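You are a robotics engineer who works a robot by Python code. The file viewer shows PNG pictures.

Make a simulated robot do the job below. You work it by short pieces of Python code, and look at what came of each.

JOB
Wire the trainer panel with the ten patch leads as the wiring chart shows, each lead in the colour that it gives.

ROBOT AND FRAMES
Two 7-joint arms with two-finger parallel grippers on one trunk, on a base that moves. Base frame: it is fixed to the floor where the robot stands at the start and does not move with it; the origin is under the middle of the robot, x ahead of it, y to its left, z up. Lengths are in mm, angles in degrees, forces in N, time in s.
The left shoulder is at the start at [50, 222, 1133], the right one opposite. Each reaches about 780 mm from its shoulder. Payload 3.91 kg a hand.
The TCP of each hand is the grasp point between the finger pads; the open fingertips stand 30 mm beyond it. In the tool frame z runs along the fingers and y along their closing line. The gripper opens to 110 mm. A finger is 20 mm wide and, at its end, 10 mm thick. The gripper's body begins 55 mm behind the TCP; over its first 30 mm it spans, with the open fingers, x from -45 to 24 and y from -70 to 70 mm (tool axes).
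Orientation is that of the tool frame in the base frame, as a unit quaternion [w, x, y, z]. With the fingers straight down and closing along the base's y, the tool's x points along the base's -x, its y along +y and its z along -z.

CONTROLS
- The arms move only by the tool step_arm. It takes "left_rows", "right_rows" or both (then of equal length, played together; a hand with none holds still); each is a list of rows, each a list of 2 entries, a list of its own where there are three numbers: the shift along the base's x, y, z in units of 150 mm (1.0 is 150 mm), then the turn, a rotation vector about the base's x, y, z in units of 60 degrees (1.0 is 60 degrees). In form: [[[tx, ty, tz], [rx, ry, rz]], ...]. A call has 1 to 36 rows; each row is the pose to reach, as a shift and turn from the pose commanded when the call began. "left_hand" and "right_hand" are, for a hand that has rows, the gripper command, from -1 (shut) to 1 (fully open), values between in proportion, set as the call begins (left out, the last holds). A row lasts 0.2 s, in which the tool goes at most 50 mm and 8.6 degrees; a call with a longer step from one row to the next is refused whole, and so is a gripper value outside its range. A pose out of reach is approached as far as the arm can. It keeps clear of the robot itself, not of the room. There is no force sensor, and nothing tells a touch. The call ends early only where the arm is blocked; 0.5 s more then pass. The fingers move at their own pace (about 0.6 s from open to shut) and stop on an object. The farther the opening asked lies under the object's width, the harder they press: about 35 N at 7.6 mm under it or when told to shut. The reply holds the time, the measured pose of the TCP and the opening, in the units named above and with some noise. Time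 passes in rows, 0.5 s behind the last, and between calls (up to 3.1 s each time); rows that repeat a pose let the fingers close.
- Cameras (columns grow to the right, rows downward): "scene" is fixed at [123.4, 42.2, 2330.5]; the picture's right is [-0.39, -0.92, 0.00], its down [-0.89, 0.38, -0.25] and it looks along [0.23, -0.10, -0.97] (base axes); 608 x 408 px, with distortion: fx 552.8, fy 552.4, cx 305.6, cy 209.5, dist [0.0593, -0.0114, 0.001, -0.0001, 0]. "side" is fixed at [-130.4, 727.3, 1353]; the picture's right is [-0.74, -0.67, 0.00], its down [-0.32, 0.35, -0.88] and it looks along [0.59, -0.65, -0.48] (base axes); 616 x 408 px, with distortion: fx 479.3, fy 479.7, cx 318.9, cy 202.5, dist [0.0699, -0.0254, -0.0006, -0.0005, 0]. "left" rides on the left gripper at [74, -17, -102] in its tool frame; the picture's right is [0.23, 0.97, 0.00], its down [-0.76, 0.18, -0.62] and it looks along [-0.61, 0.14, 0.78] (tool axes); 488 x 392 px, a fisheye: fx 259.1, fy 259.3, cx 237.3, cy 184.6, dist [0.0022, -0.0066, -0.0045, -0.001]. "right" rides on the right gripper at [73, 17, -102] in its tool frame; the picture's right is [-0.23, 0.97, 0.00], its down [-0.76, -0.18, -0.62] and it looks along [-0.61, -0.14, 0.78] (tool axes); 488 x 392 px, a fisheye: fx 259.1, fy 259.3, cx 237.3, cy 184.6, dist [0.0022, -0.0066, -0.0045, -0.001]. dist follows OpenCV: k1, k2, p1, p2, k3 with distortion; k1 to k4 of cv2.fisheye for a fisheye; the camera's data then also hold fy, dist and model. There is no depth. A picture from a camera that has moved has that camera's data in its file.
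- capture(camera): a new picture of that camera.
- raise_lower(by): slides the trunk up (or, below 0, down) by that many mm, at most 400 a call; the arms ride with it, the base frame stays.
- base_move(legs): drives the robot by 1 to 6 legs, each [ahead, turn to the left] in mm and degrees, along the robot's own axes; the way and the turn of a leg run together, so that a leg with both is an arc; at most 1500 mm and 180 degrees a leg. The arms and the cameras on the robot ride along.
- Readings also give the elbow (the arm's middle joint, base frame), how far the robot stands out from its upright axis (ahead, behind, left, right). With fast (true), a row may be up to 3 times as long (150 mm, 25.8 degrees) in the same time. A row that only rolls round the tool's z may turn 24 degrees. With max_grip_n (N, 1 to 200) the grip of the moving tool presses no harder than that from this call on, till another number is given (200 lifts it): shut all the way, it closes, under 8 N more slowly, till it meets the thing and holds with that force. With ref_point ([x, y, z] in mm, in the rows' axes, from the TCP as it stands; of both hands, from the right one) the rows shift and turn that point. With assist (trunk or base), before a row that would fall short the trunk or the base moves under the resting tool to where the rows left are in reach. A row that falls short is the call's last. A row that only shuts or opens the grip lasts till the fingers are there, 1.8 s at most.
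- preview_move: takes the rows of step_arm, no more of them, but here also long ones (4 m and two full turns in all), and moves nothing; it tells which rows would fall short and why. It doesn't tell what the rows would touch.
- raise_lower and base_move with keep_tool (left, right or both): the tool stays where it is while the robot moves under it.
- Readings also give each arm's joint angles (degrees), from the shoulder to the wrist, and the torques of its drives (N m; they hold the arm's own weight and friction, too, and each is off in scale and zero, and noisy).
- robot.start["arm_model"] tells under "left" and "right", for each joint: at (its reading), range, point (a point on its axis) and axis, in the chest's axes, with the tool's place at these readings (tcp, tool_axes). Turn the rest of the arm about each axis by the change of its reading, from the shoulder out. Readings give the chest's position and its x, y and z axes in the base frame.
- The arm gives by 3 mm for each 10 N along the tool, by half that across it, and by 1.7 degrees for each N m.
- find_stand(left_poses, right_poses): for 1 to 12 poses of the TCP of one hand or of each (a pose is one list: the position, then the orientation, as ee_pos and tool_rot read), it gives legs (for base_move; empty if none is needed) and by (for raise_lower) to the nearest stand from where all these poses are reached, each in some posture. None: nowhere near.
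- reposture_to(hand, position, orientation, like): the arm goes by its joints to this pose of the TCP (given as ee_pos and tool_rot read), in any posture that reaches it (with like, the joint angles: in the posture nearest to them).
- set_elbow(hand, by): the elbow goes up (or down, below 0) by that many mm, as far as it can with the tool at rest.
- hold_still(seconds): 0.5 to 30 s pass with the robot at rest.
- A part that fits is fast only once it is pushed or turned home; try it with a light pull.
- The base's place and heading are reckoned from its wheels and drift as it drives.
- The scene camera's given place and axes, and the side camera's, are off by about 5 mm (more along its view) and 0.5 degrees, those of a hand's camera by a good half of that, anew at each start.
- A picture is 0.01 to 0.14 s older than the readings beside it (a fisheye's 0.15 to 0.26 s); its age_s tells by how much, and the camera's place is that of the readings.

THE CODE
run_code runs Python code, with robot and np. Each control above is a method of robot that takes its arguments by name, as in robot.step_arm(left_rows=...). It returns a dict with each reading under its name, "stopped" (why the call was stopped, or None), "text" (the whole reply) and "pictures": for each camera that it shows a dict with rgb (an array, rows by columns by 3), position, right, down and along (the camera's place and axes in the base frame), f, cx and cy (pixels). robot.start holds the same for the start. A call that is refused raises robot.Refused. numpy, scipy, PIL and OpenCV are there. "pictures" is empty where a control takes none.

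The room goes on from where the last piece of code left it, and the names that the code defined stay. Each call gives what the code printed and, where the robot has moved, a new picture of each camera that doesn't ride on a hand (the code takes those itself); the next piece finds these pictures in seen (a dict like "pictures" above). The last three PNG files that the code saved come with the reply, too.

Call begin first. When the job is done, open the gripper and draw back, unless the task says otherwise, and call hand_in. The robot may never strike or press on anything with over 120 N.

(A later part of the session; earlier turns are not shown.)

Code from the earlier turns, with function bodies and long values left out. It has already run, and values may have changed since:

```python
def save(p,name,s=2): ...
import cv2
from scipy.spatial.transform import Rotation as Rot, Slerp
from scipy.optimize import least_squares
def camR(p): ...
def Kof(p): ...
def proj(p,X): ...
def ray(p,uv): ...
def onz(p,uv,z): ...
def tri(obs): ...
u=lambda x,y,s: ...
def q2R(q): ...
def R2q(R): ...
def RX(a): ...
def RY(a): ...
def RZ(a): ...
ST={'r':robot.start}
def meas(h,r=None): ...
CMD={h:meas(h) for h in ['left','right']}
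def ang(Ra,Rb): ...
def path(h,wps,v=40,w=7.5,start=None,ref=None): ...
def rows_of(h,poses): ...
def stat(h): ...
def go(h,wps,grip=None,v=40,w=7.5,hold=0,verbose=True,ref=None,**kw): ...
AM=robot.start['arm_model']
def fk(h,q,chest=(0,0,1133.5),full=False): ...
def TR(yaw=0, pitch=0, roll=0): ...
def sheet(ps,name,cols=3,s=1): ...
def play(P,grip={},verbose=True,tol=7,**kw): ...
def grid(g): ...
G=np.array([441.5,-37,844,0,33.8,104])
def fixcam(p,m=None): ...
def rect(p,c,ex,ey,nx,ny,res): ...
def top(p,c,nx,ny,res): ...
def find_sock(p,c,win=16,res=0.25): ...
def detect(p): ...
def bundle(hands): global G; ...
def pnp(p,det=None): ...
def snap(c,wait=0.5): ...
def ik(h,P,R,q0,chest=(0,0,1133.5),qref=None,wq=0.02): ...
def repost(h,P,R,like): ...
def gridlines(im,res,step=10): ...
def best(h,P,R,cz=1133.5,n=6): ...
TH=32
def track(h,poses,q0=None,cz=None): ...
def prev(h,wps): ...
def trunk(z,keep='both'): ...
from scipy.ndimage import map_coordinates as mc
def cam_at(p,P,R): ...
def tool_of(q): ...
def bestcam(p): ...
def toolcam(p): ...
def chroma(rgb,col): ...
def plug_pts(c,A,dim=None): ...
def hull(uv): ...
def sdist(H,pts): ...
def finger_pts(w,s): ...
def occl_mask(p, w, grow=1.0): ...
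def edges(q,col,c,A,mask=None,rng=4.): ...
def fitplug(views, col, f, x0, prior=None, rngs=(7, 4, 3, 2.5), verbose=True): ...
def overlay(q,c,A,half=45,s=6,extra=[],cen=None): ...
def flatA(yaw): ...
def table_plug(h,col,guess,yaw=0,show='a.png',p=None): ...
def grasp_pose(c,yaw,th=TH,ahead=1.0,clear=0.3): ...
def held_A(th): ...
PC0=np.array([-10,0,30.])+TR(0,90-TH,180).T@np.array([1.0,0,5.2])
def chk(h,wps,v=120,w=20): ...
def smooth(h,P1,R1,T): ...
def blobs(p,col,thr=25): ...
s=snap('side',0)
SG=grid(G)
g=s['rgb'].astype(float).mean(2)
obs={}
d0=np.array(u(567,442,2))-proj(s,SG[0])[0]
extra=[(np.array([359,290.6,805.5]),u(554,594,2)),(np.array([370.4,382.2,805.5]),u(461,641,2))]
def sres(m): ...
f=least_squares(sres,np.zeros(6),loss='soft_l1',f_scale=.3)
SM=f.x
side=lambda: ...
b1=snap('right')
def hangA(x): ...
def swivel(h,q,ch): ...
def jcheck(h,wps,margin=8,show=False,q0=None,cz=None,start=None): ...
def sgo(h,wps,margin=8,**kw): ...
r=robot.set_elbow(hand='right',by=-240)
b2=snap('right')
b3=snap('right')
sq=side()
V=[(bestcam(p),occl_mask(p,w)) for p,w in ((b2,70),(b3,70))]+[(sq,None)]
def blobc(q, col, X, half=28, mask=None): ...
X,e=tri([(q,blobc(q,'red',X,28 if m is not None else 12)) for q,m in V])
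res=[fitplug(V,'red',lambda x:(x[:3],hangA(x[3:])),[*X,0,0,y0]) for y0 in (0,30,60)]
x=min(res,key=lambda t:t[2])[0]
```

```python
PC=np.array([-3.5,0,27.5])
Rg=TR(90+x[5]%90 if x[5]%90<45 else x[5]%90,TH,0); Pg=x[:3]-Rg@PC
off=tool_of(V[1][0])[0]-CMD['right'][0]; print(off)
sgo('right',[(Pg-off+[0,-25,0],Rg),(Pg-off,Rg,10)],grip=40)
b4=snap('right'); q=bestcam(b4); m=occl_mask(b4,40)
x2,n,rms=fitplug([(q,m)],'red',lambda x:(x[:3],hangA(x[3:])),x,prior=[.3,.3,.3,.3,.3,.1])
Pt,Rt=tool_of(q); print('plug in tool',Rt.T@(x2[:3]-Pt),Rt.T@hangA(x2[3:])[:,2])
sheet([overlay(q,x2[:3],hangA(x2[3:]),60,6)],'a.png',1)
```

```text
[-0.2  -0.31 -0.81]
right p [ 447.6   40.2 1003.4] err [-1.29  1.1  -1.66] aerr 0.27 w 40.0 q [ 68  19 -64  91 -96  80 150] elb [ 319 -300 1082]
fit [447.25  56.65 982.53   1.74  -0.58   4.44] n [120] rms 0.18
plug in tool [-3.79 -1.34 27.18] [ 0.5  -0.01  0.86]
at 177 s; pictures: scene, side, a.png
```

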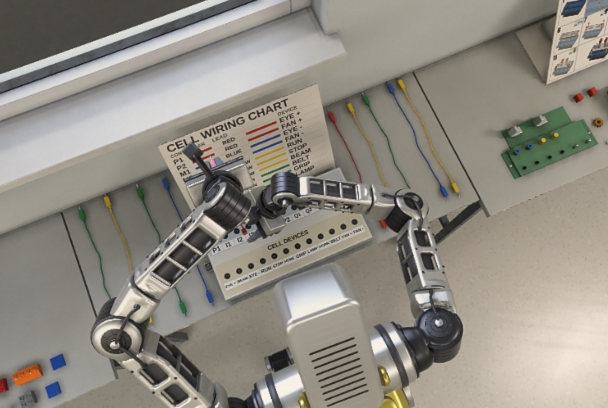

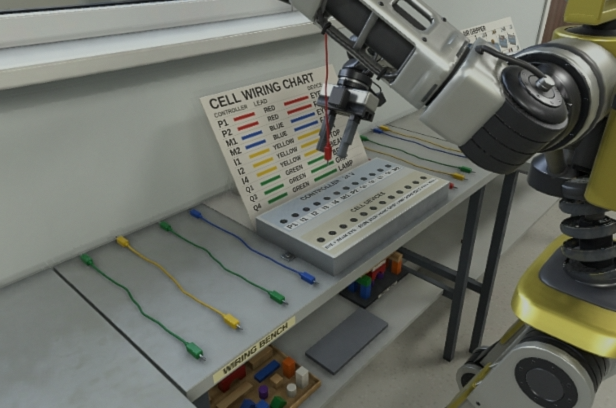

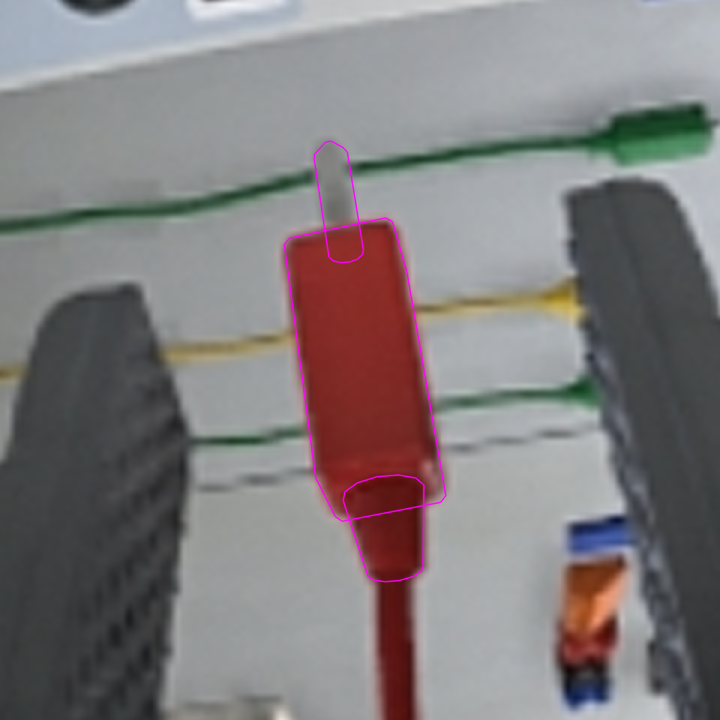

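```python
go('right',[(CMD['right'][0]+Rg@[0,-1.3,0],None)],hold=1)
go('right',[(CMD['right'][0],None)],grip=0,hold=4)
HELD={'right':(np.array([-3.8,0,27.2]),30.3),'left':(PC0.copy(),32.)}
def pin_pose(h,tip,yaw):
    c,th=HELD[h]; R=TR(yaw,th,0); t=c+RY(th)[:,2]*27.5; return np.array(tip,float)-R@t,R
sgo('left',[([480,120,1250],TR(0,30,180)),([440,200,1150],TR(0,0,180)),([430,230,1080],TR(90,0,0))],v=30)
trunk(1230)
sgo('left',[([410,240,1000],TR(0,10,0)),([410,250,960],TR(0,32,0))],v=30)
a=snap('left'); b=snap('right'); sheet([a,b],'a.png',2,2); save(snap('side',0),'b.png',2)
```

```text
right p [ 450.1   38.  1003.7] err [-0.09 -1.21 -1.36] aerr 0.20 w 40.0 q [ 68  19 -64  91 -96  81 150] elb [ 320 -302 1084]
right p [ 450.1   38.1 1003.7] err [-0.09 -1.11 -1.36] aerr 0.20 w 10.7 q [ 68  19 -64  91 -96  81 150] elb [ 320 -302 1084]
left p [ 429.   229.2 1079.7] err [-1.  -0.8 -0.3] aerr 0.41 w 10.7 q [ 99  52 -85 105 -82 100 -36] elb [ 245  444 1218]
trunk [0.6, 0.4, 1225.8] None
left p [ 430.6  230.  1079.7] err [ 0.6  0.  -0.3] aerr 0.50 w 10.7 q [ 95  53 -88 107 -86  95 -36] elb [ 242  446 1245]
right p [ 449.5   40.1 1003.7] err [-0.69  0.89 -1.36] aerr 0.29 w 10.7 q [ 64  19 -66  90 -98  77 147] elb [ 312 -303 1104]
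left p [409.7 247.8 960.7] err [-0.3 -2.2  0.7] aerr 0.37 w 10.7 q [  76   69  -99  131 -141   65 -105] elb [ 172  493 1196]
at 190 s; pictures: scene, side, a.png, b.png
```

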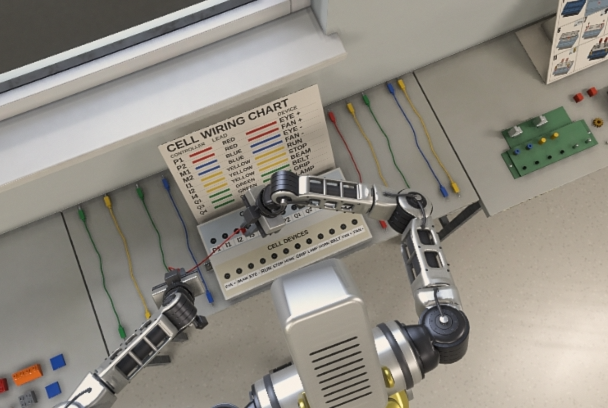

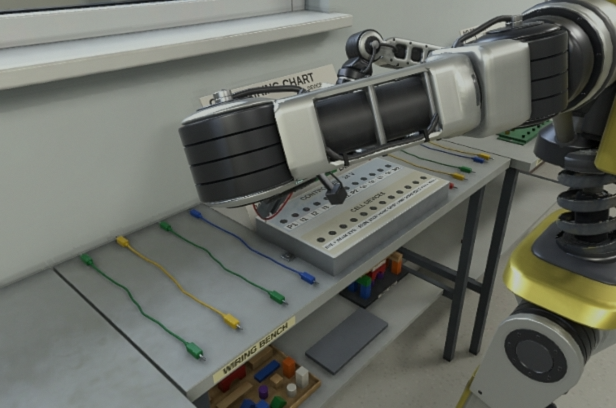

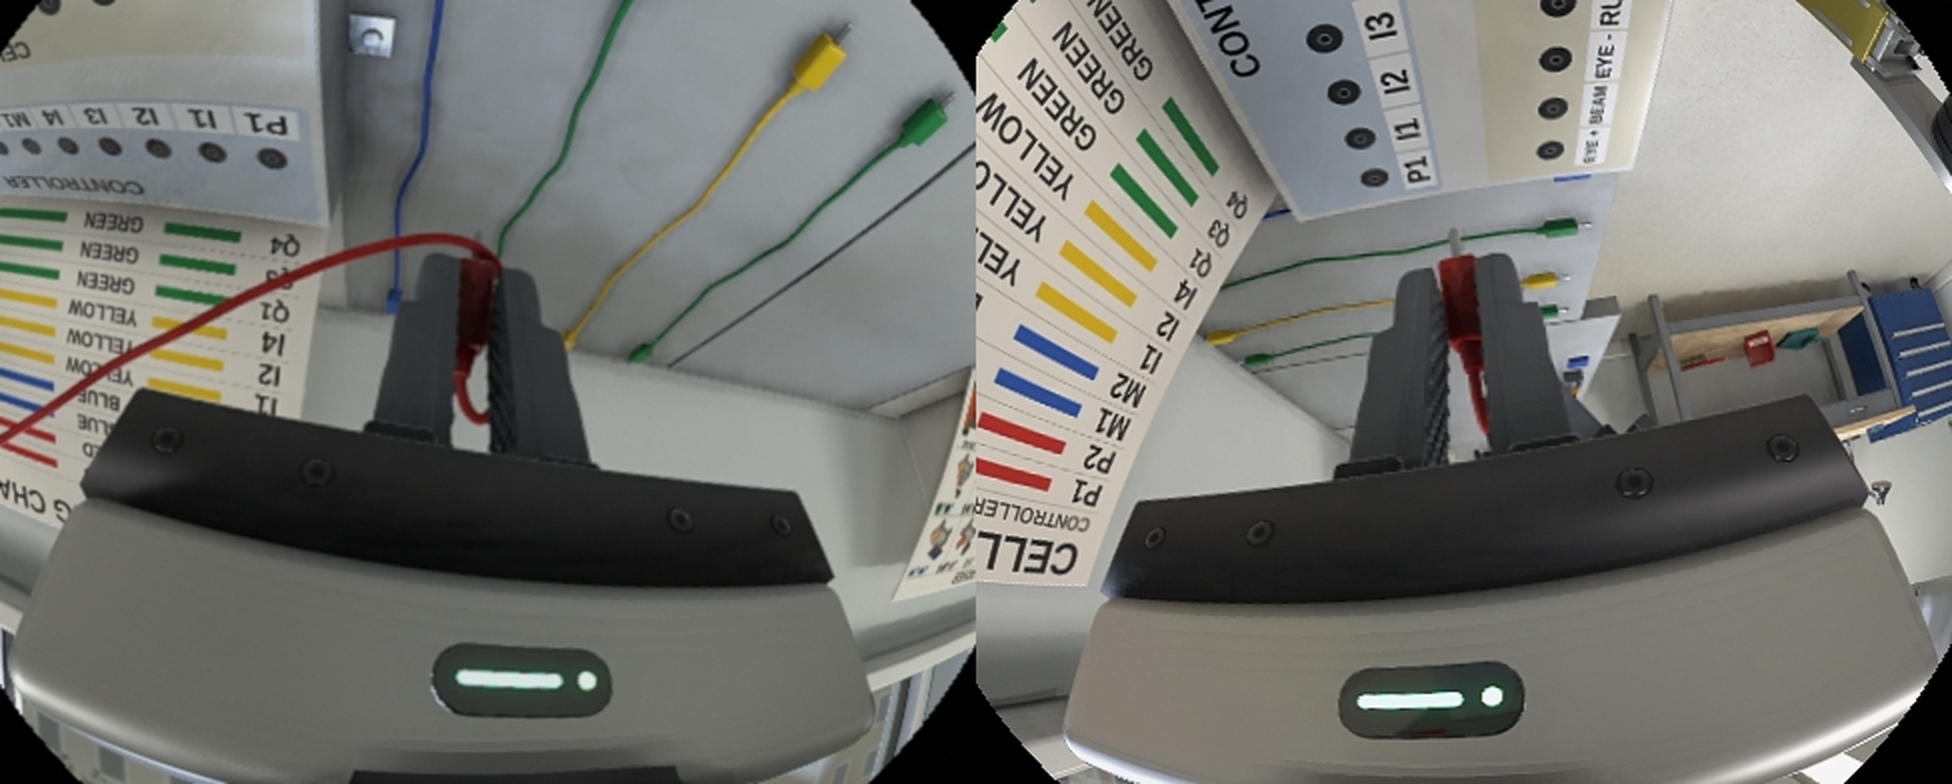

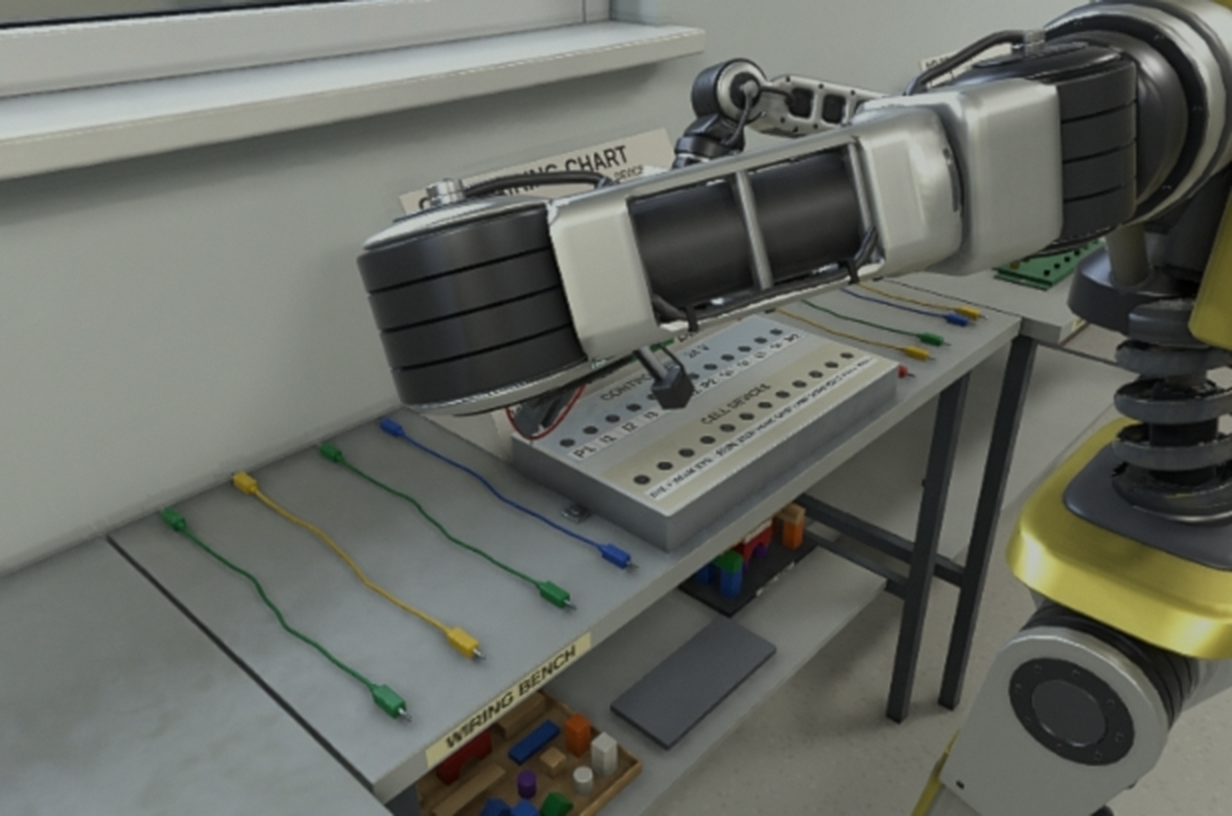

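```python
SG=grid(G); print(SG[0],SG[12])
P,R=pin_pose('right',SG[0]+[0,0,25],90)
wl=[([410,260,1000],TR(0,32,0)),([400,260,1040],TR(0,25,0))]; wr=[(P+[0,-30,50],R),(P,R)]
assert jcheck('left',wl)[0] and jcheck('right',wr)[0]
play({'left':path('left',wl,12),'right':path('right',wr,18)})
a=snap('left'); b=snap('right'); sheet([a,b],'a.png',2,2); save(snap('side',0),'b.png',2)
```

```text
[488.31 147.97 845.06] [384.33 147.37 845.06]
left p [ 399.9  259.5 1041.2] err [-0.1 -0.5  1.2] aerr 0.23 w 10.7 q [  87   72  -91  132 -115   76 -117] elb [ 159  502 1225]
right p [488.8 129.9 919.5] err [ 0.49 -1.07  0.37] aerr 0.09 w 10.7 q [  61   -1  -72   60 -106   65  142] elb [ 315 -199 1092]
at 193 s; pictures: scene, side, a.png, b.png
```

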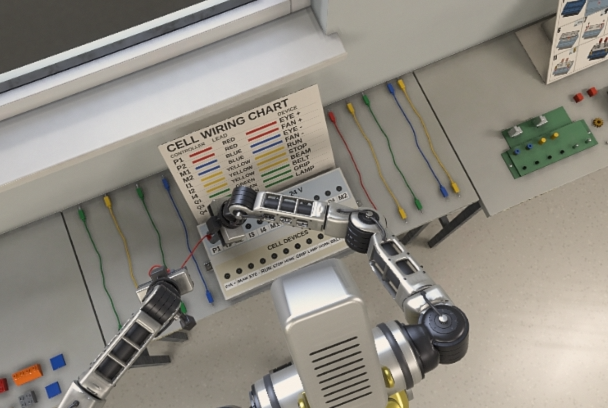

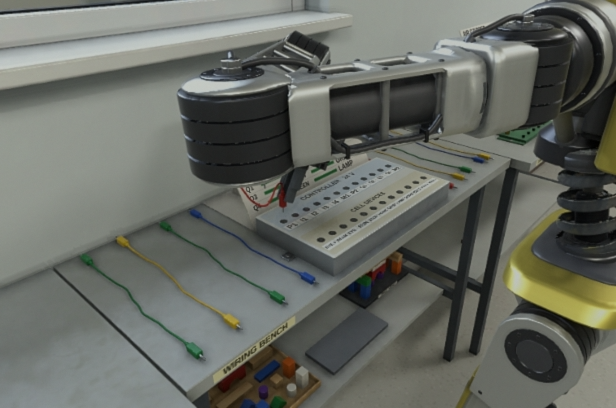

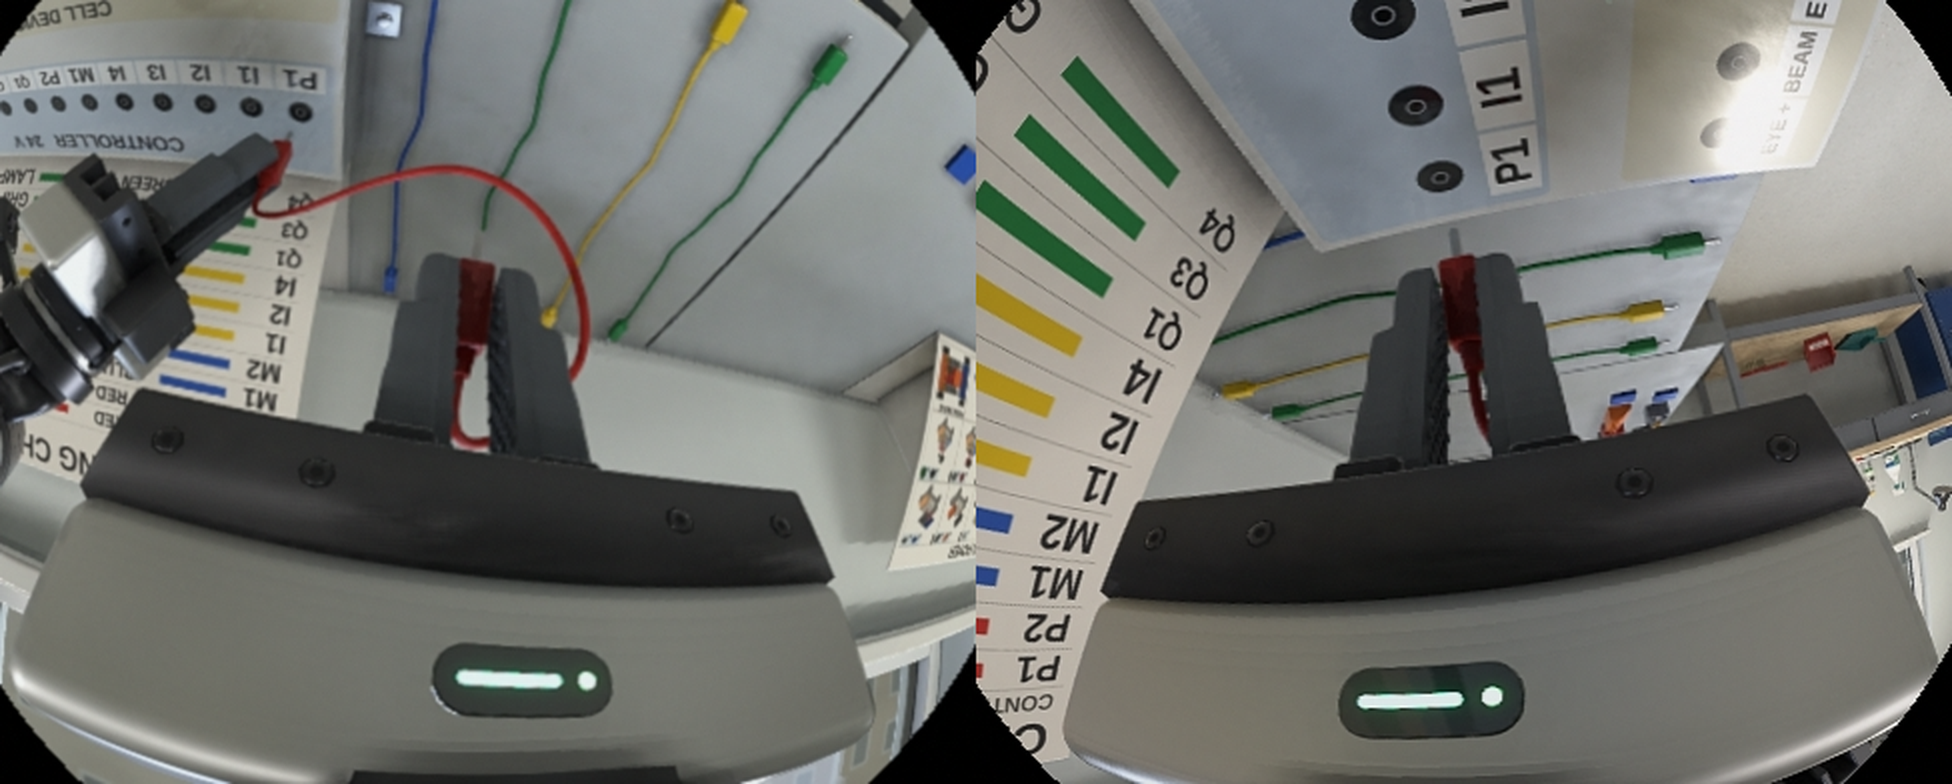

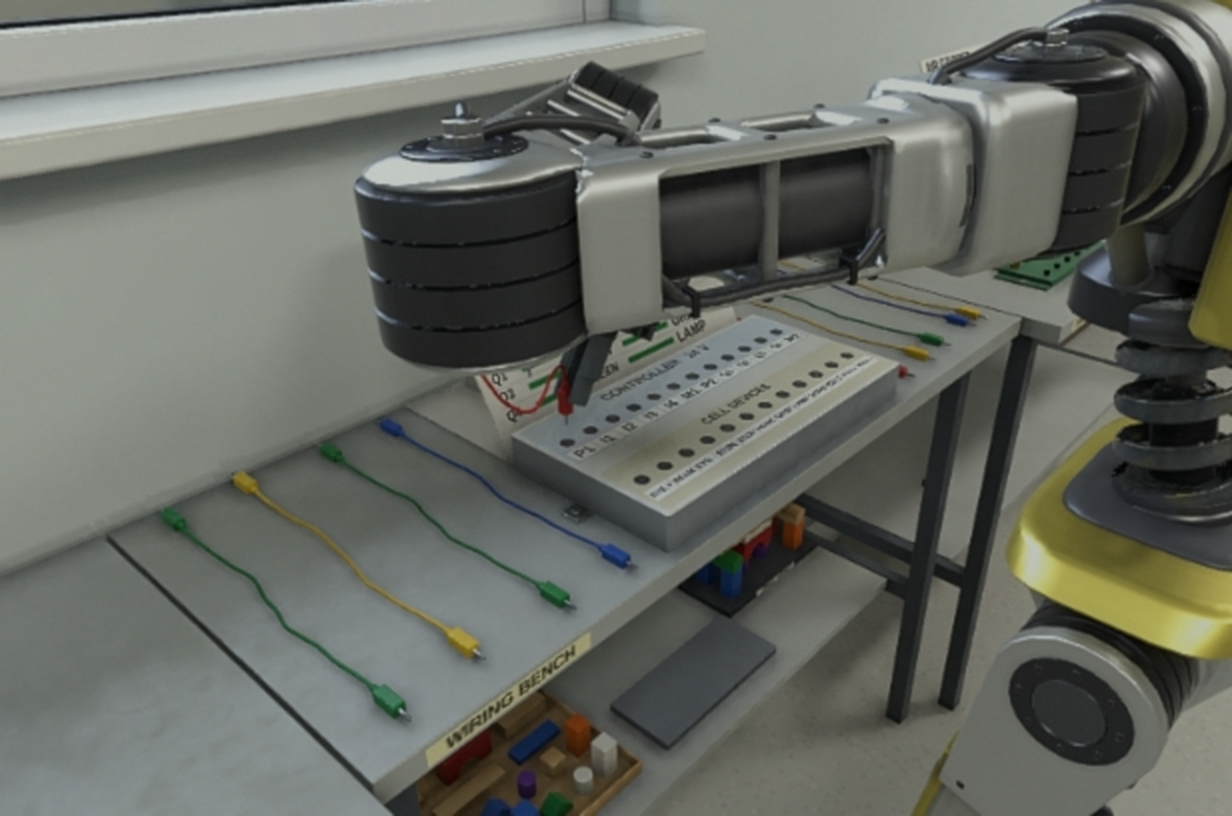

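```python
def panelcam(p,near=None,maxd=140,verbose=True):
    q=bestcam(p); obs=[]
    for i,c in enumerate(SG):
        if i in USED: continue
        if near is not None and np.linalg.norm(c-near)>maxd: continue
        uv=proj(q,c)[0]
        if not(8<uv[0]<480 and 8<uv[1]<384): continue
        s=find_sock(q,c)
        if s is not None and abs(s[1]-8)<0.7 and np.linalg.norm(s[0]-c)<5: obs.append((i,proj(q,s[0])[0]))
    if not obs:
        if verbose: print('no sockets seen')
        return q,0
    idx=[o[0] for o in obs]; uv=np.array([o[1] for o in obs]); P0,R0=tool_of(q)
    mk=lambda x:cam_at(p,P0+x[:3],Rot.from_rotvec(np.radians(x[3:])).as_matrix()@R0)
    f=least_squares(lambda x:np.r_[(proj(mk(x),SG[idx])-uv).ravel()/0.2,x[:3]/0.8,x[3:]/0.15],np.zeros(6),loss='soft_l1',f_scale=2)
    if verbose: print(p['hand'],'sockets',idx,'shift',f.x,'rms %.2f'%(np.sqrt(np.mean(f.fun[:-6]**2))*.2))
    return mk(f.x),len(idx)
USED=set()
def circ(c,r): t=np.radians(np.arange(0,361,15)); return np.array(c)+np.c_[r*np.cos(t),r*np.sin(t),0*t]
def held_world(h,q):
    P,R=tool_of(q); c,th=HELD[h]; return P+R@c,R@RY(th)
def look(h,i,other=True,name='a.png'):
    o='left' if h=='right' else 'right'
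    p=snap(h); q,n=panelcam(p,SG[i]); c,A=held_world(h,q); tip=c+A[:,2]*27.5
    print('tip-sock',tip-SG[i],'axis',A[:,2])
    ex=[circ(SG[i],8),circ(SG[i],2.5)]
    ims=[overlay(q,c,A,32,10,ex,cen=tip),overlay(q,c,None,32,10,cen=tip)]; qo=None
    if other:
        po=snap(o,0); qo,_=panelcam(po,SG[i],200); ims+=[overlay(qo,c,A,32,10,ex,cen=tip+[0,0,10]),overlay(qo,c,None,32,10,cen=tip+[0,0,10])]
    sheet(ims,name,2); return q,qo,tip
P,R=pin_pose('right',SG[0]+[0,0,5],90)
sgo('left',[([400,225,950],TR(0,32,0))],v=20)
go('right',[(P,R)],v=10)
q,qo,tip=look('right',0)
```

```text
left p [399.6 223.  951.9] err [-0.4 -2.   1.9] aerr 0.24 w 10.7 q [  77   64 -102  132 -144   69  -99] elb [ 194  484 1184]
right p [487.7 129.5 898.4] err [-0.61 -1.47 -0.73] aerr 0.18 w 10.7 q [  60   -2  -72   58 -106   64  140] elb [ 311 -196 1085]
right sockets [2] shift [-0.89  0.96  0.43  0.01  0.03 -0.02] rms 0.02
tip-sock [-1.08 -0.94  4.72] axis [-0.  0. -1.]
left sockets [0, 1, 2, 3, 4, 5, 15] shift [-0.78 -0.5  -0.33  0.09  0.   -0.11] rms 0.05
at 196 s; pictures: scene, side, a.png
```

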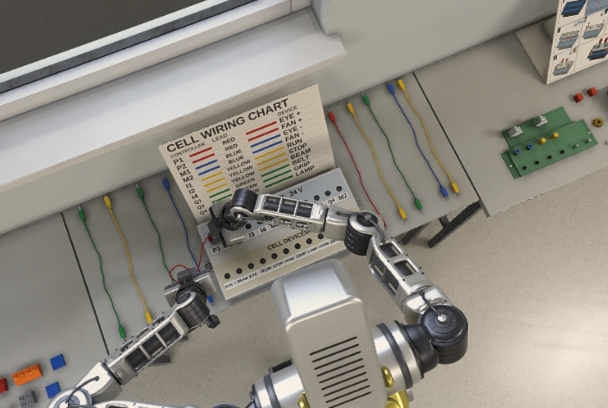

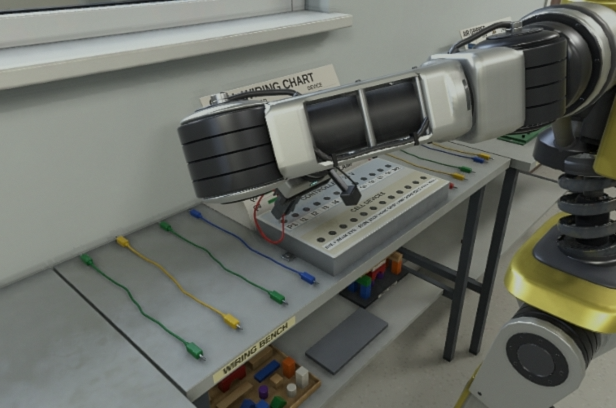

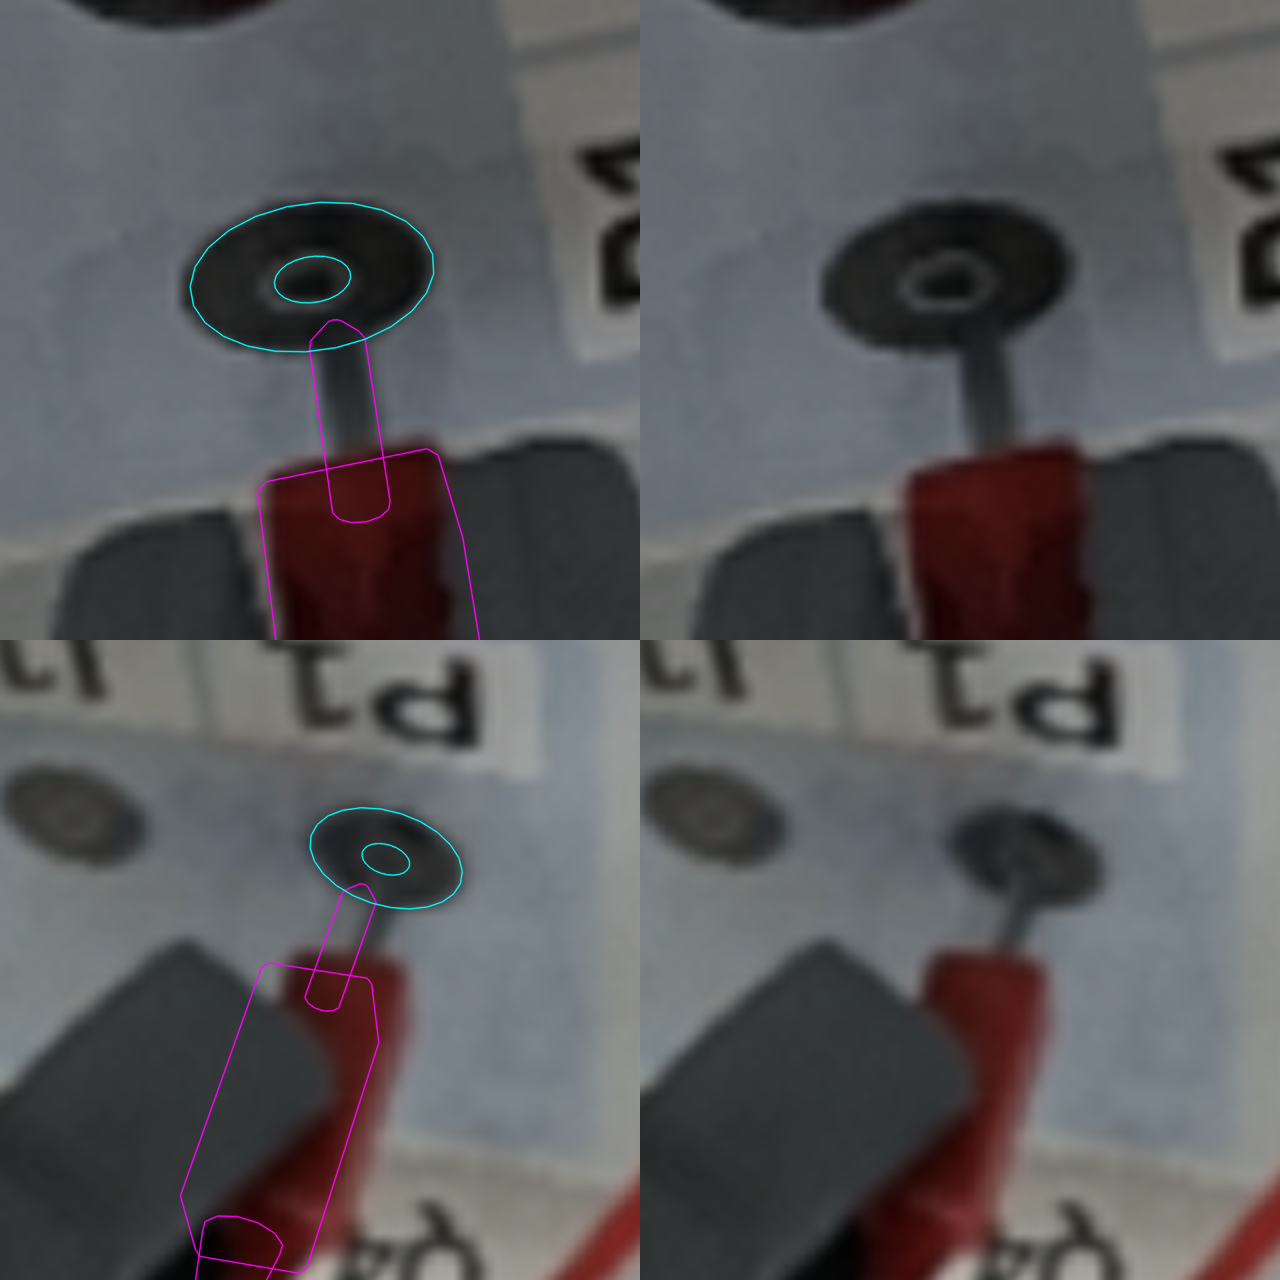

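```python
def find_sock(p,c,win=15,res=0.25,minpts=26):
    n=int(2*win/res)+1
    rgb=top(p,c,n,n,res).astype(float); im=rgb.mean(2); sat=(rgb.max(2)-rgb.min(2))/(rgb.max(2)+10)
    k=int(10.5/res); kx,ky=np.meshgrid(np.arange(-k,k+1)*res,np.arange(-k,k+1)*res); kr=np.hypot(kx,ky)
    T=np.clip((kr-8)/1.2+.5,0,1).astype(np.float32)
    m=cv2.matchTemplate(im.astype(np.float32),T,cv2.TM_CCOEFF_NORMED)
    _,sc,_,loc=cv2.minMaxLoc(m); cx,cy=loc[0]+k,loc[1]+k
    if sc<0.55: return None
    rr=np.arange(5,11.5,0.1); pts=[]; his=[]
    for a in np.radians(np.arange(0,360,10)):
        co=[cy+rr*np.sin(a)/res,cx+rr*np.cos(a)/res]; v=mc(im,co,order=1,mode='nearest')
        lo=v[:8].mean(); hi=v[-10:].mean()
        if hi-lo<18 or hi<1.3*lo or mc(sat,co,order=1,mode='nearest').max()>0.4: continue
        i=np.argmax(v>(lo+hi)/2)
        if i==0: continue
        r_=rr[i-1]+0.1*((lo+hi)/2-v[i-1])/(v[i]-v[i-1]); pts.append((r_*np.cos(a),r_*np.sin(a))); his.append(hi)
    if len(pts)<minpts: return None
    pts=np.array(pts); pts=pts[np.array(his)>0.7*np.median(his)]
    f=least_squares(lambda x:np.hypot(*(pts-x[:2]).T)-x[2],[0,0,8.],loss='soft_l1',f_scale=.15)
    ok=np.abs(f.fun)<0.45
    if ok.sum()<minpts: return None
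    dx=(cx-(n-1)/2)*res+f.x[0]; dy=(cy-(n-1)/2)*res+f.x[1]
    return np.array(c)+np.array([-dy,-dx,0]),f.x[2]
def finger_mask(q,P,R,w,grow=2,sides=None):
    M=np.zeros(q['rgb'].shape[:2],np.uint8); y=w/2; cy=(R.T@(q['position']-P))[1]
    for s in(-1,1):
        if s*cy<y and sides is None: continue
        for (z0,x0,t0,z1,x1,t1) in ((30,10,10,2,11,11.5),(2,11,13,-55,12.5,17)):
            pts=np.array([(sx*xx,s*(y+tt),z) for (z,xx,t) in ((z0,x0,t0),(z1,x1,t1)) for sx in(-1,1) for tt in (0,t)])@R.T+P
            cv2.fillConvexPoly(M,np.round(hull(proj(q,pts))*16).astype(np.int32),1,shift=4)
    return cv2.dilate(M,np.ones((3,3),np.uint8),iterations=int(grow)) if grow else M
def look(h,i,col,other=True,name='a.png',update=True,wait=0.5):
    o='left' if h=='right' else 'right'
    p=snap(h,wait); q,n=panelcam(p,SG[i]); c,A=held_world(h,q); Pt,Rt=tool_of(q)
    V=[(q,finger_mask(q,Pt,Rt,11,2))]
    if other:
        po=snap(o,0); qo,_=panelcam(po,SG[i],160); V.append((qo,np.maximum(finger_mask(qo,Pt,Rt,11,2),occl_mask(po,ST['r'][o+'_gripper_width']))))
    # x: shift in tool x,y,z ; pitch in the grip
    f=lambda x:(c+Rt@x[:3],Rt@RY(HELD[h][1]+x[3]))
    x,n,rms=fitplug(V,col,f,np.zeros(4),prior=[.15,.3,.15,.15] if other else [1,1,1,3],rngs=(6,4,3,2.5))
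    c,A=f(x); tip=c+A[:,2]*27.5
    print('tip-sock',tip-SG[i],'axis',(A[:,2]*57.3),'tool-cmd',Pt-CMD[h][0])
    if update and other: HELD[h]=(HELD[h][0]+x[:3],HELD[h][1]+x[3]); print('held',HELD[h])
    ex=[circ(SG[i],8),circ(SG[i],2.5)]; ims=[]
    for qq,_ in V: ims+=[overlay(qq,c,A,32,7,ex,cen=tip+[0,0,8]),overlay(qq,c,None,32,7,cen=tip+[0,0,8])]
    sheet(ims,name,4); return tip-SG[i],A,V
d,A,V=look('right',0,'red')
```

```text
right sockets [0, 1, 2] shift [-1.16  0.94  0.73 -0.    0.03  0.15] rms 0.08
left sockets [0, 1, 2, 3, 4, 15] shift [-0.83 -0.45 -0.4   0.08  0.   -0.11] rms 0.05
fit [-1.08 -0.21  3.39  0.7 ] n [63, 43] rms 0.20
tip-sock [-1.1   1.29  2.73] axis [ -0.08  -0.62 -57.3 ] tool-cmd [-1.2  -1.09  0.09]
held (array([-4.88, -0.21, 30.59]), np.float64(31.003935137538214))
at 196 s; pictures: scene, side, a.png
```

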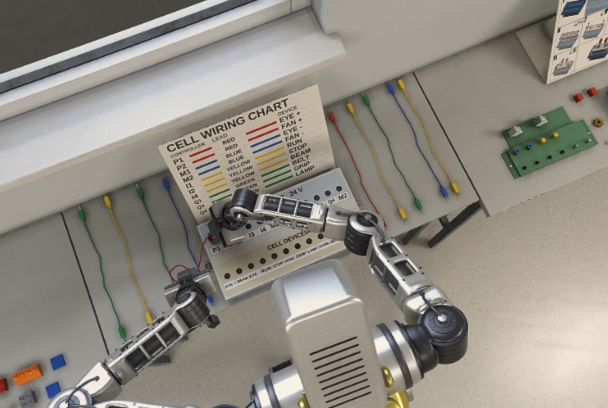

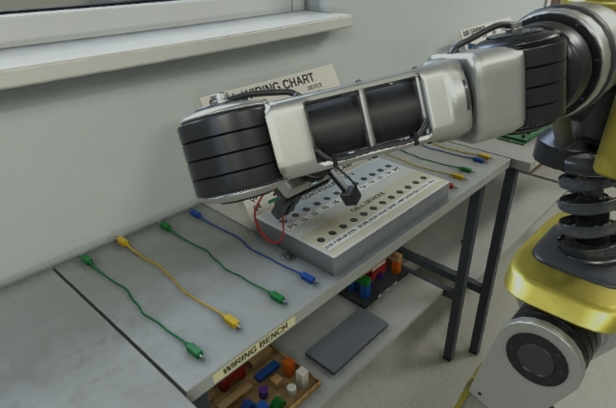

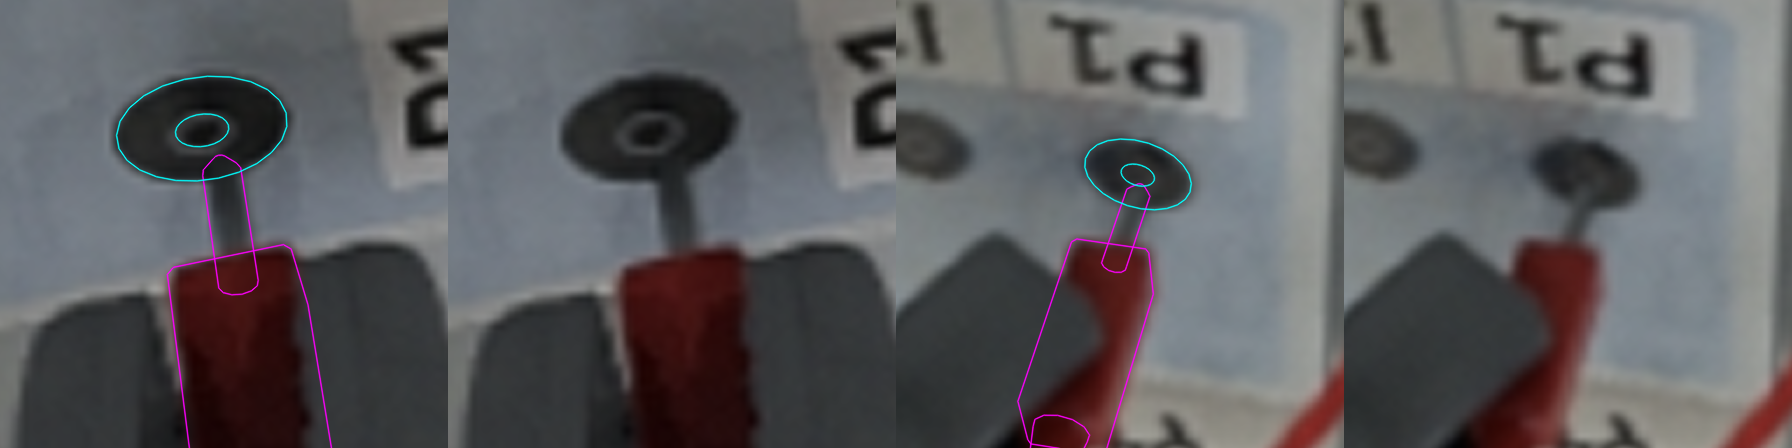

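```python
def nudge(h,d,v=5,hold=1,**kw): return go(h,[(CMD[h][0]+np.array(d,float),None)],v=v,hold=hold,verbose=False,**kw)
nudge('right',[-d[0],-d[1],2-d[2]])
d,A,V=look('right',0,'red',name='b.png')
if np.hypot(*d[:2])>0.5:
    nudge('right',[-d[0],-d[1],0]); d,A,V=look('right',0,'red',name='b.png')
def jac_force(h,tau0):
    r=ST['r']; q=r[h+'_joint angles']; P,R,pts,axs=fk(h,q,np.array(r['chest position']),True)
    J=np.array([np.cross(a,(P+R@[0,0,30]-p)/1000) for a,p in zip(axs,pts)])
    return -np.linalg.lstsq(J,np.array(r[h+'_joint torques'])-tau0,rcond=None)[0]
tau0=np.array(ST['r']['right_joint torques']); z0=d[2]
for k in range(3):
    nudge('right',[0,0,-2.5]); z0-=2.5; print('depth cmd %.1f'%z0,'err',meas('right')[0]-CMD['right'][0],'F',jac_force('right',tau0))
d,A,V=look('right',0,'red',update=False)
```

```text
right sockets [0, 1, 2] shift [-1.54  0.07  0.49  0.    0.04  0.16] rms 0.09
left sockets [0, 1, 2, 3, 4, 15] shift [-0.82 -0.46 -0.38  0.08 -0.   -0.11] rms 0.05
fit [ 0.04  0.   -0.07  0.15] n [64, 42] rms 0.19
tip-sock [0.36 0.4  2.47] axis [ -0.07  -0.76 -57.29] tool-cmd [-0.83 -0.56  0.52]
held (array([-4.84, -0.2 , 30.52]), np.float64(31.155033807582317))
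right sockets [0, 1, 2] shift [-1.16  0.56  0.51  0.    0.03  0.11] rms 0.06
left sockets [0, 1, 2, 3, 4, 15] shift [-0.8  -0.51 -0.43  0.08 -0.   -0.11] rms 0.05
fit [-0.08 -0.02  0.18 -0.3 ] n [63, 42] rms 0.19
tip-sock [-0.02 -0.41  2.31] axis [ -0.13  -0.48 -57.3 ] tool-cmd [-0.81 -1.25  0.48]
held (array([-4.92, -0.23, 30.71]), np.float64(30.855638435706506))
depth cmd -0.2 err [-0.05 -1.78 -0.19] F [-0.3  -0.85  0.86]
depth cmd -2.7 err [-0.25 -0.08  1.91] F [-0.65 -0.56  1.85]
depth cmd -5.2 err [ 1.45 -1.38  2.21] F [-0.23 -0.08  2.82]
right sockets [0, 1, 2, 14] shift [-1.61  1.   -0.11 -0.05  0.12  0.04] rms 0.09
left sockets [0, 1, 2, 3, 4, 15] shift [-0.77 -0.46 -0.35  0.09 -0.   -0.12] rms 0.05
fit [ 0.08  0.09 -0.21  0.11] n [59, 41] rms 0.20
tip-sock [ 0.19 -0.1  -3.6 ] axis [ -0.15  -0.42 -57.3 ] tool-cmd [-0.51 -0.88  1.87]
at 200 s; pictures: scene, side, b.png, a.png
```

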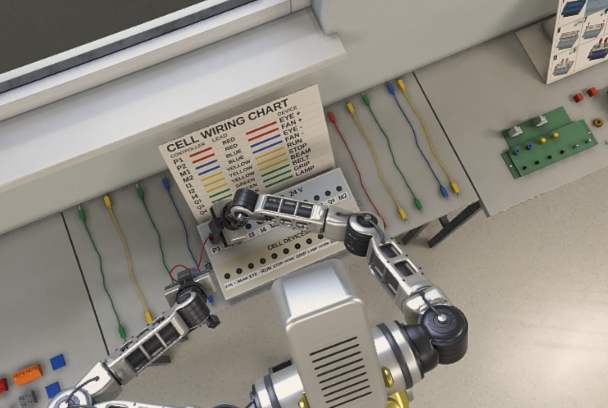

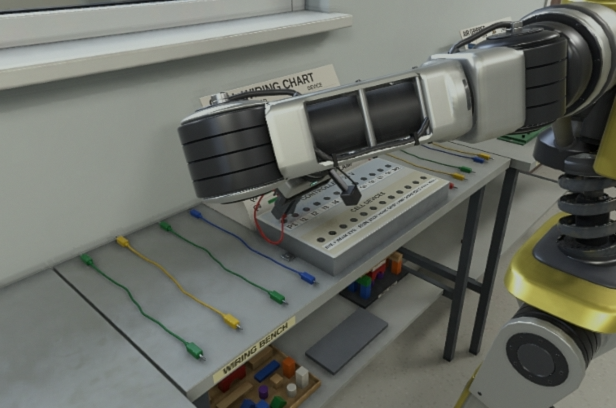

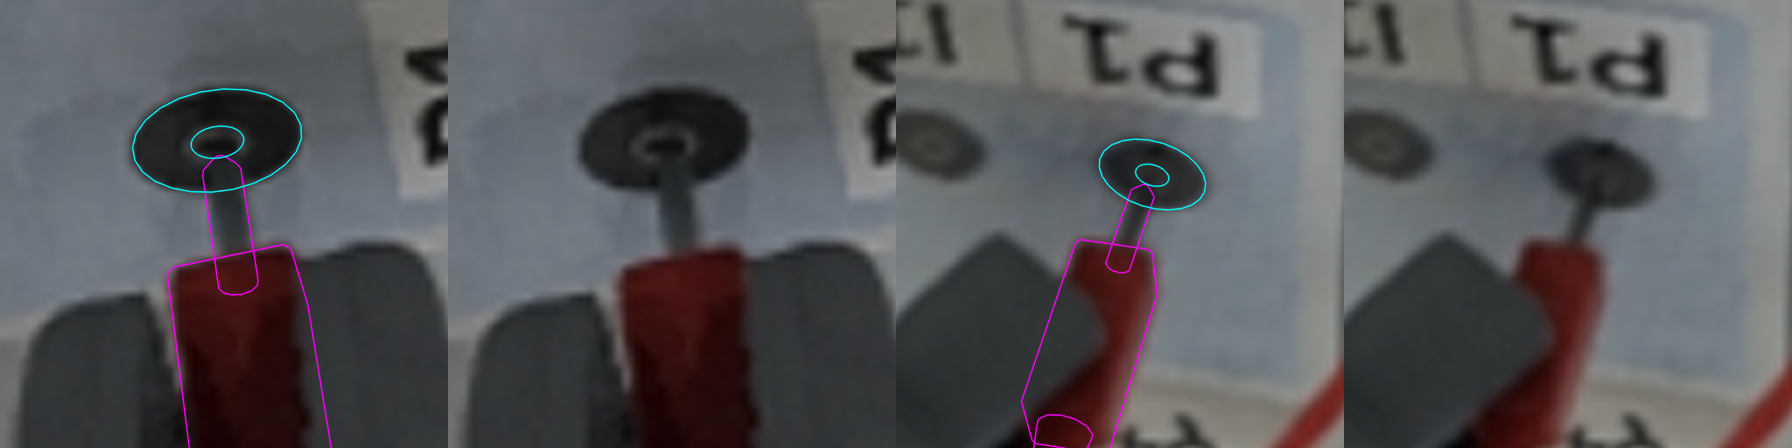

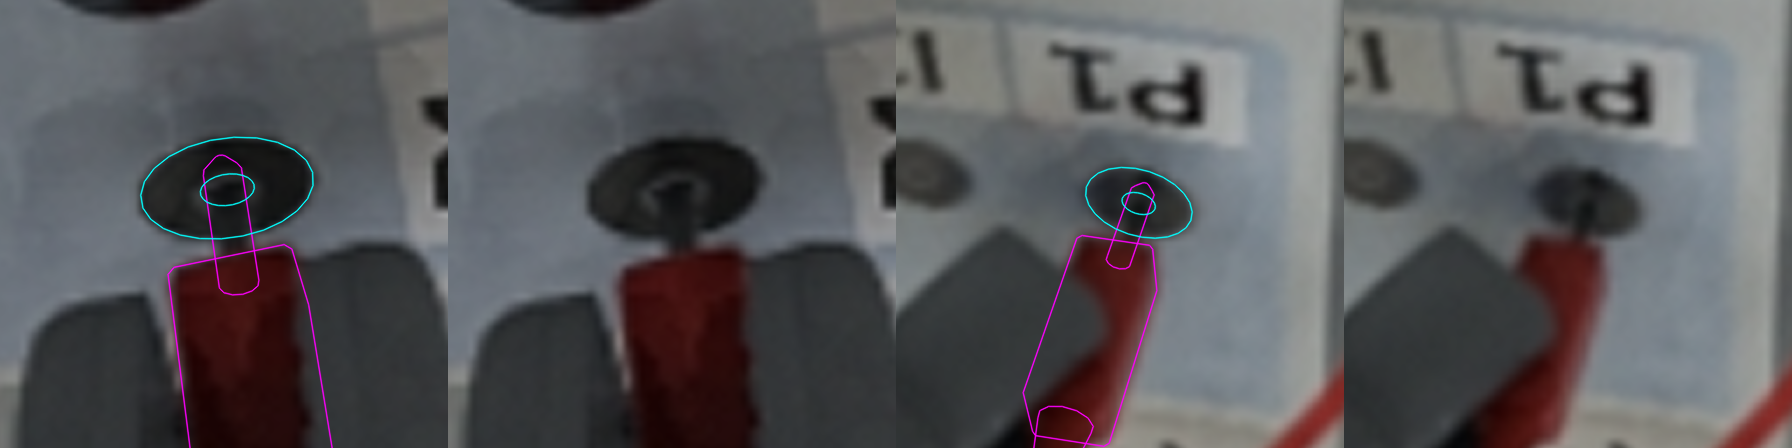

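```python
for k in range(6):
    nudge('right',[0,0,-2]); z0-=2; Fz=jac_force('right',tau0); print('depth cmd %.1f'%z0,'err',meas('right')[0]-CMD['right'][0],'F',Fz)
    if k%2: d,A,V=look('right',0,'red',update=False)
    if Fz[2]>18: break
```

```text
depth cmd -7.2 err [-0.05 -1.18  1.61] F [-1.03 -1.24  3.82]
depth cmd -9.2 err [-0.35 -1.68  2.31] F [-1.46 -1.61  4.96]
right sockets [0, 1, 2, 14] shift [-0.52  0.59  0.65 -0.06  0.09  0.06] rms 0.06
left sockets [0, 1, 2, 3, 4, 15] shift [-0.9  -0.33 -0.32  0.06  0.   -0.11] rms 0.05
fit [0.14 0.05 0.08 0.03] n [59, 41] rms 0.21
tip-sock [ 0.24  0.02 -7.44] axis [ -0.13  -0.35 -57.3 ] tool-cmd [-0.51 -0.89  2.31]
depth cmd -11.2 err [-0.55  0.72  4.31] F [ 0.82 -0.28  4.99]
depth cmd -13.2 err [ 0.95 -1.28  6.01] F [-0.62 -1.16  6.8 ]
right sockets [1, 2, 14] shift [-1.32  0.51 -0.06 -0.    0.06  0.02] rms 0.08
left sockets [1, 2, 3, 4, 15] shift [-1.24 -0.29  0.07  0.04 -0.   -0.14] rms 0.06
fit [ 0.01  0.06  0.29 -0.17] n [65, 41] rms 0.18
tip-sock [ 0.32  0.23 -8.85] axis [  0.01  -0.06 -57.3 ] tool-cmd [-0.58 -1.06  4.99]
depth cmd -15.2 err [-0.05 -0.88  5.31] F [-0.49 -1.99  9.45]
depth cmd -17.2 err [ 0.75 -0.18  4.21] F [-1.32 -2.68  8.37]
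right sockets [2, 12, 14] shift [-1.19  0.14  0.65 -0.01  0.05  0.04] rms 0.04
left sockets [1, 2, 3, 4, 15] shift [-1.23 -0.32  0.05  0.04 -0.   -0.13] rms 0.06
fit [ 0.15 -0.01  0.45 -0.98] n [64, 41] rms 0.28
tip-sock [  0.41   0.63 -13.4 ] axis [ -0.01   0.84 -57.29] tool-cmd [-0.51 -1.09  4.62]
at 205 s; pictures: scene, side, a.png
```

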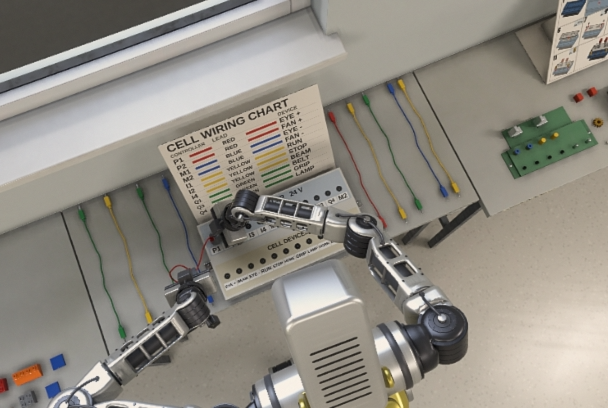

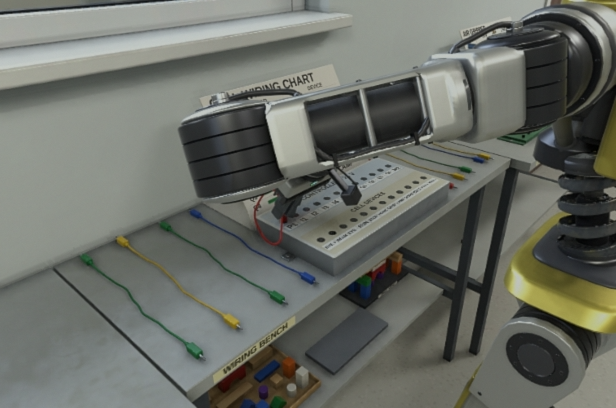

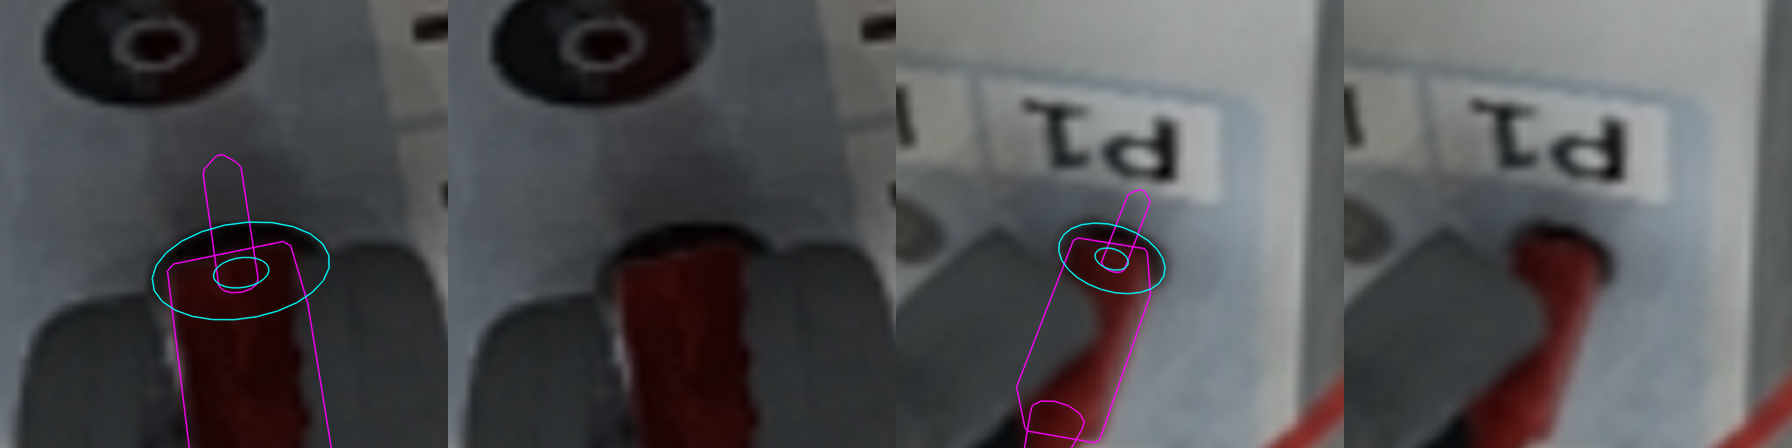

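```python
for k in range(3):
    nudge('right',[0,0,-1.8]); z0-=1.8; Fz=jac_force('right',tau0); print('depth cmd %.1f'%z0,'err',meas('right')[0]-CMD['right'][0],'F',Fz)
    d,A,V=look('right',0,'red',update=False,name='b.png')
    if Fz[2]>17: break
nudge('right',[0,0,-z0-14+1.5]); Fz=jac_force('right',tau0); print('pull: err',meas('right')[0]-CMD['right'][0],'F',Fz)
d,A,V=look('right',0,'red',update=False)
```

```text
depth cmd -19.0 err [ 0.55 -0.88  6.01] F [-0.82 -1.88  8.84]
right sockets [2, 14] shift [-1.21  0.7   0.62 -0.    0.01  0.  ] rms 0.02
left sockets [1, 2, 3, 4, 15] shift [-1.32  0.36  0.1   0.06 -0.   -0.08] rms 0.07
fit [ 0.17  0.02  0.28 -1.11] n [63, 40] rms 0.28
tip-sock [  0.45   0.55 -13.78] axis [  0.02   1.05 -57.29] tool-cmd [-0.47 -1.22  5.87]
STOPPED None ['right']
right p [489.6 128.4 883.1] err [ 0.55 -0.88  7.81] aerr 0.63 w 10.7 q [  59   -2  -72   55 -106   62  138] elb [ 307 -192 1075]
Traceback (most recent call last):
  File "code35", line 3, in <module>
    nudge('right',[0,0,-1.8]); z0-=1.8; Fz=jac_force('right',tau0); print('depth cmd %.1f'%z0,'err',meas('right')[0]-CMD['right'][0],'F',Fz)
    ~~~~~^^^^^^^^^^^^^^^^^^^^
  File "code33", line 2, in nudge
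    def nudge(h,d,v=5,hold=1,**kw): return go(h,[(CMD[h][0]+np.array(d,float),None)],v=v,hold=hold,verbose=False,**kw)
                                           ~~^^^^^^^^^^^^^^^^^^^^^^^^^^^^^^^^^^^^^^^^^^^^^^^^^^^^^^^^^^^^^^^^^^^^^^^^^
  File "code3", line 54, in go
    return play({h:P},{} if grip is None else {h:grip},verbose,**kw)
  File "code5", line 22, in play
    raise RuntimeError('stopped')
RuntimeError: stopped
at 206 s; pictures: scene, side, b.png
```

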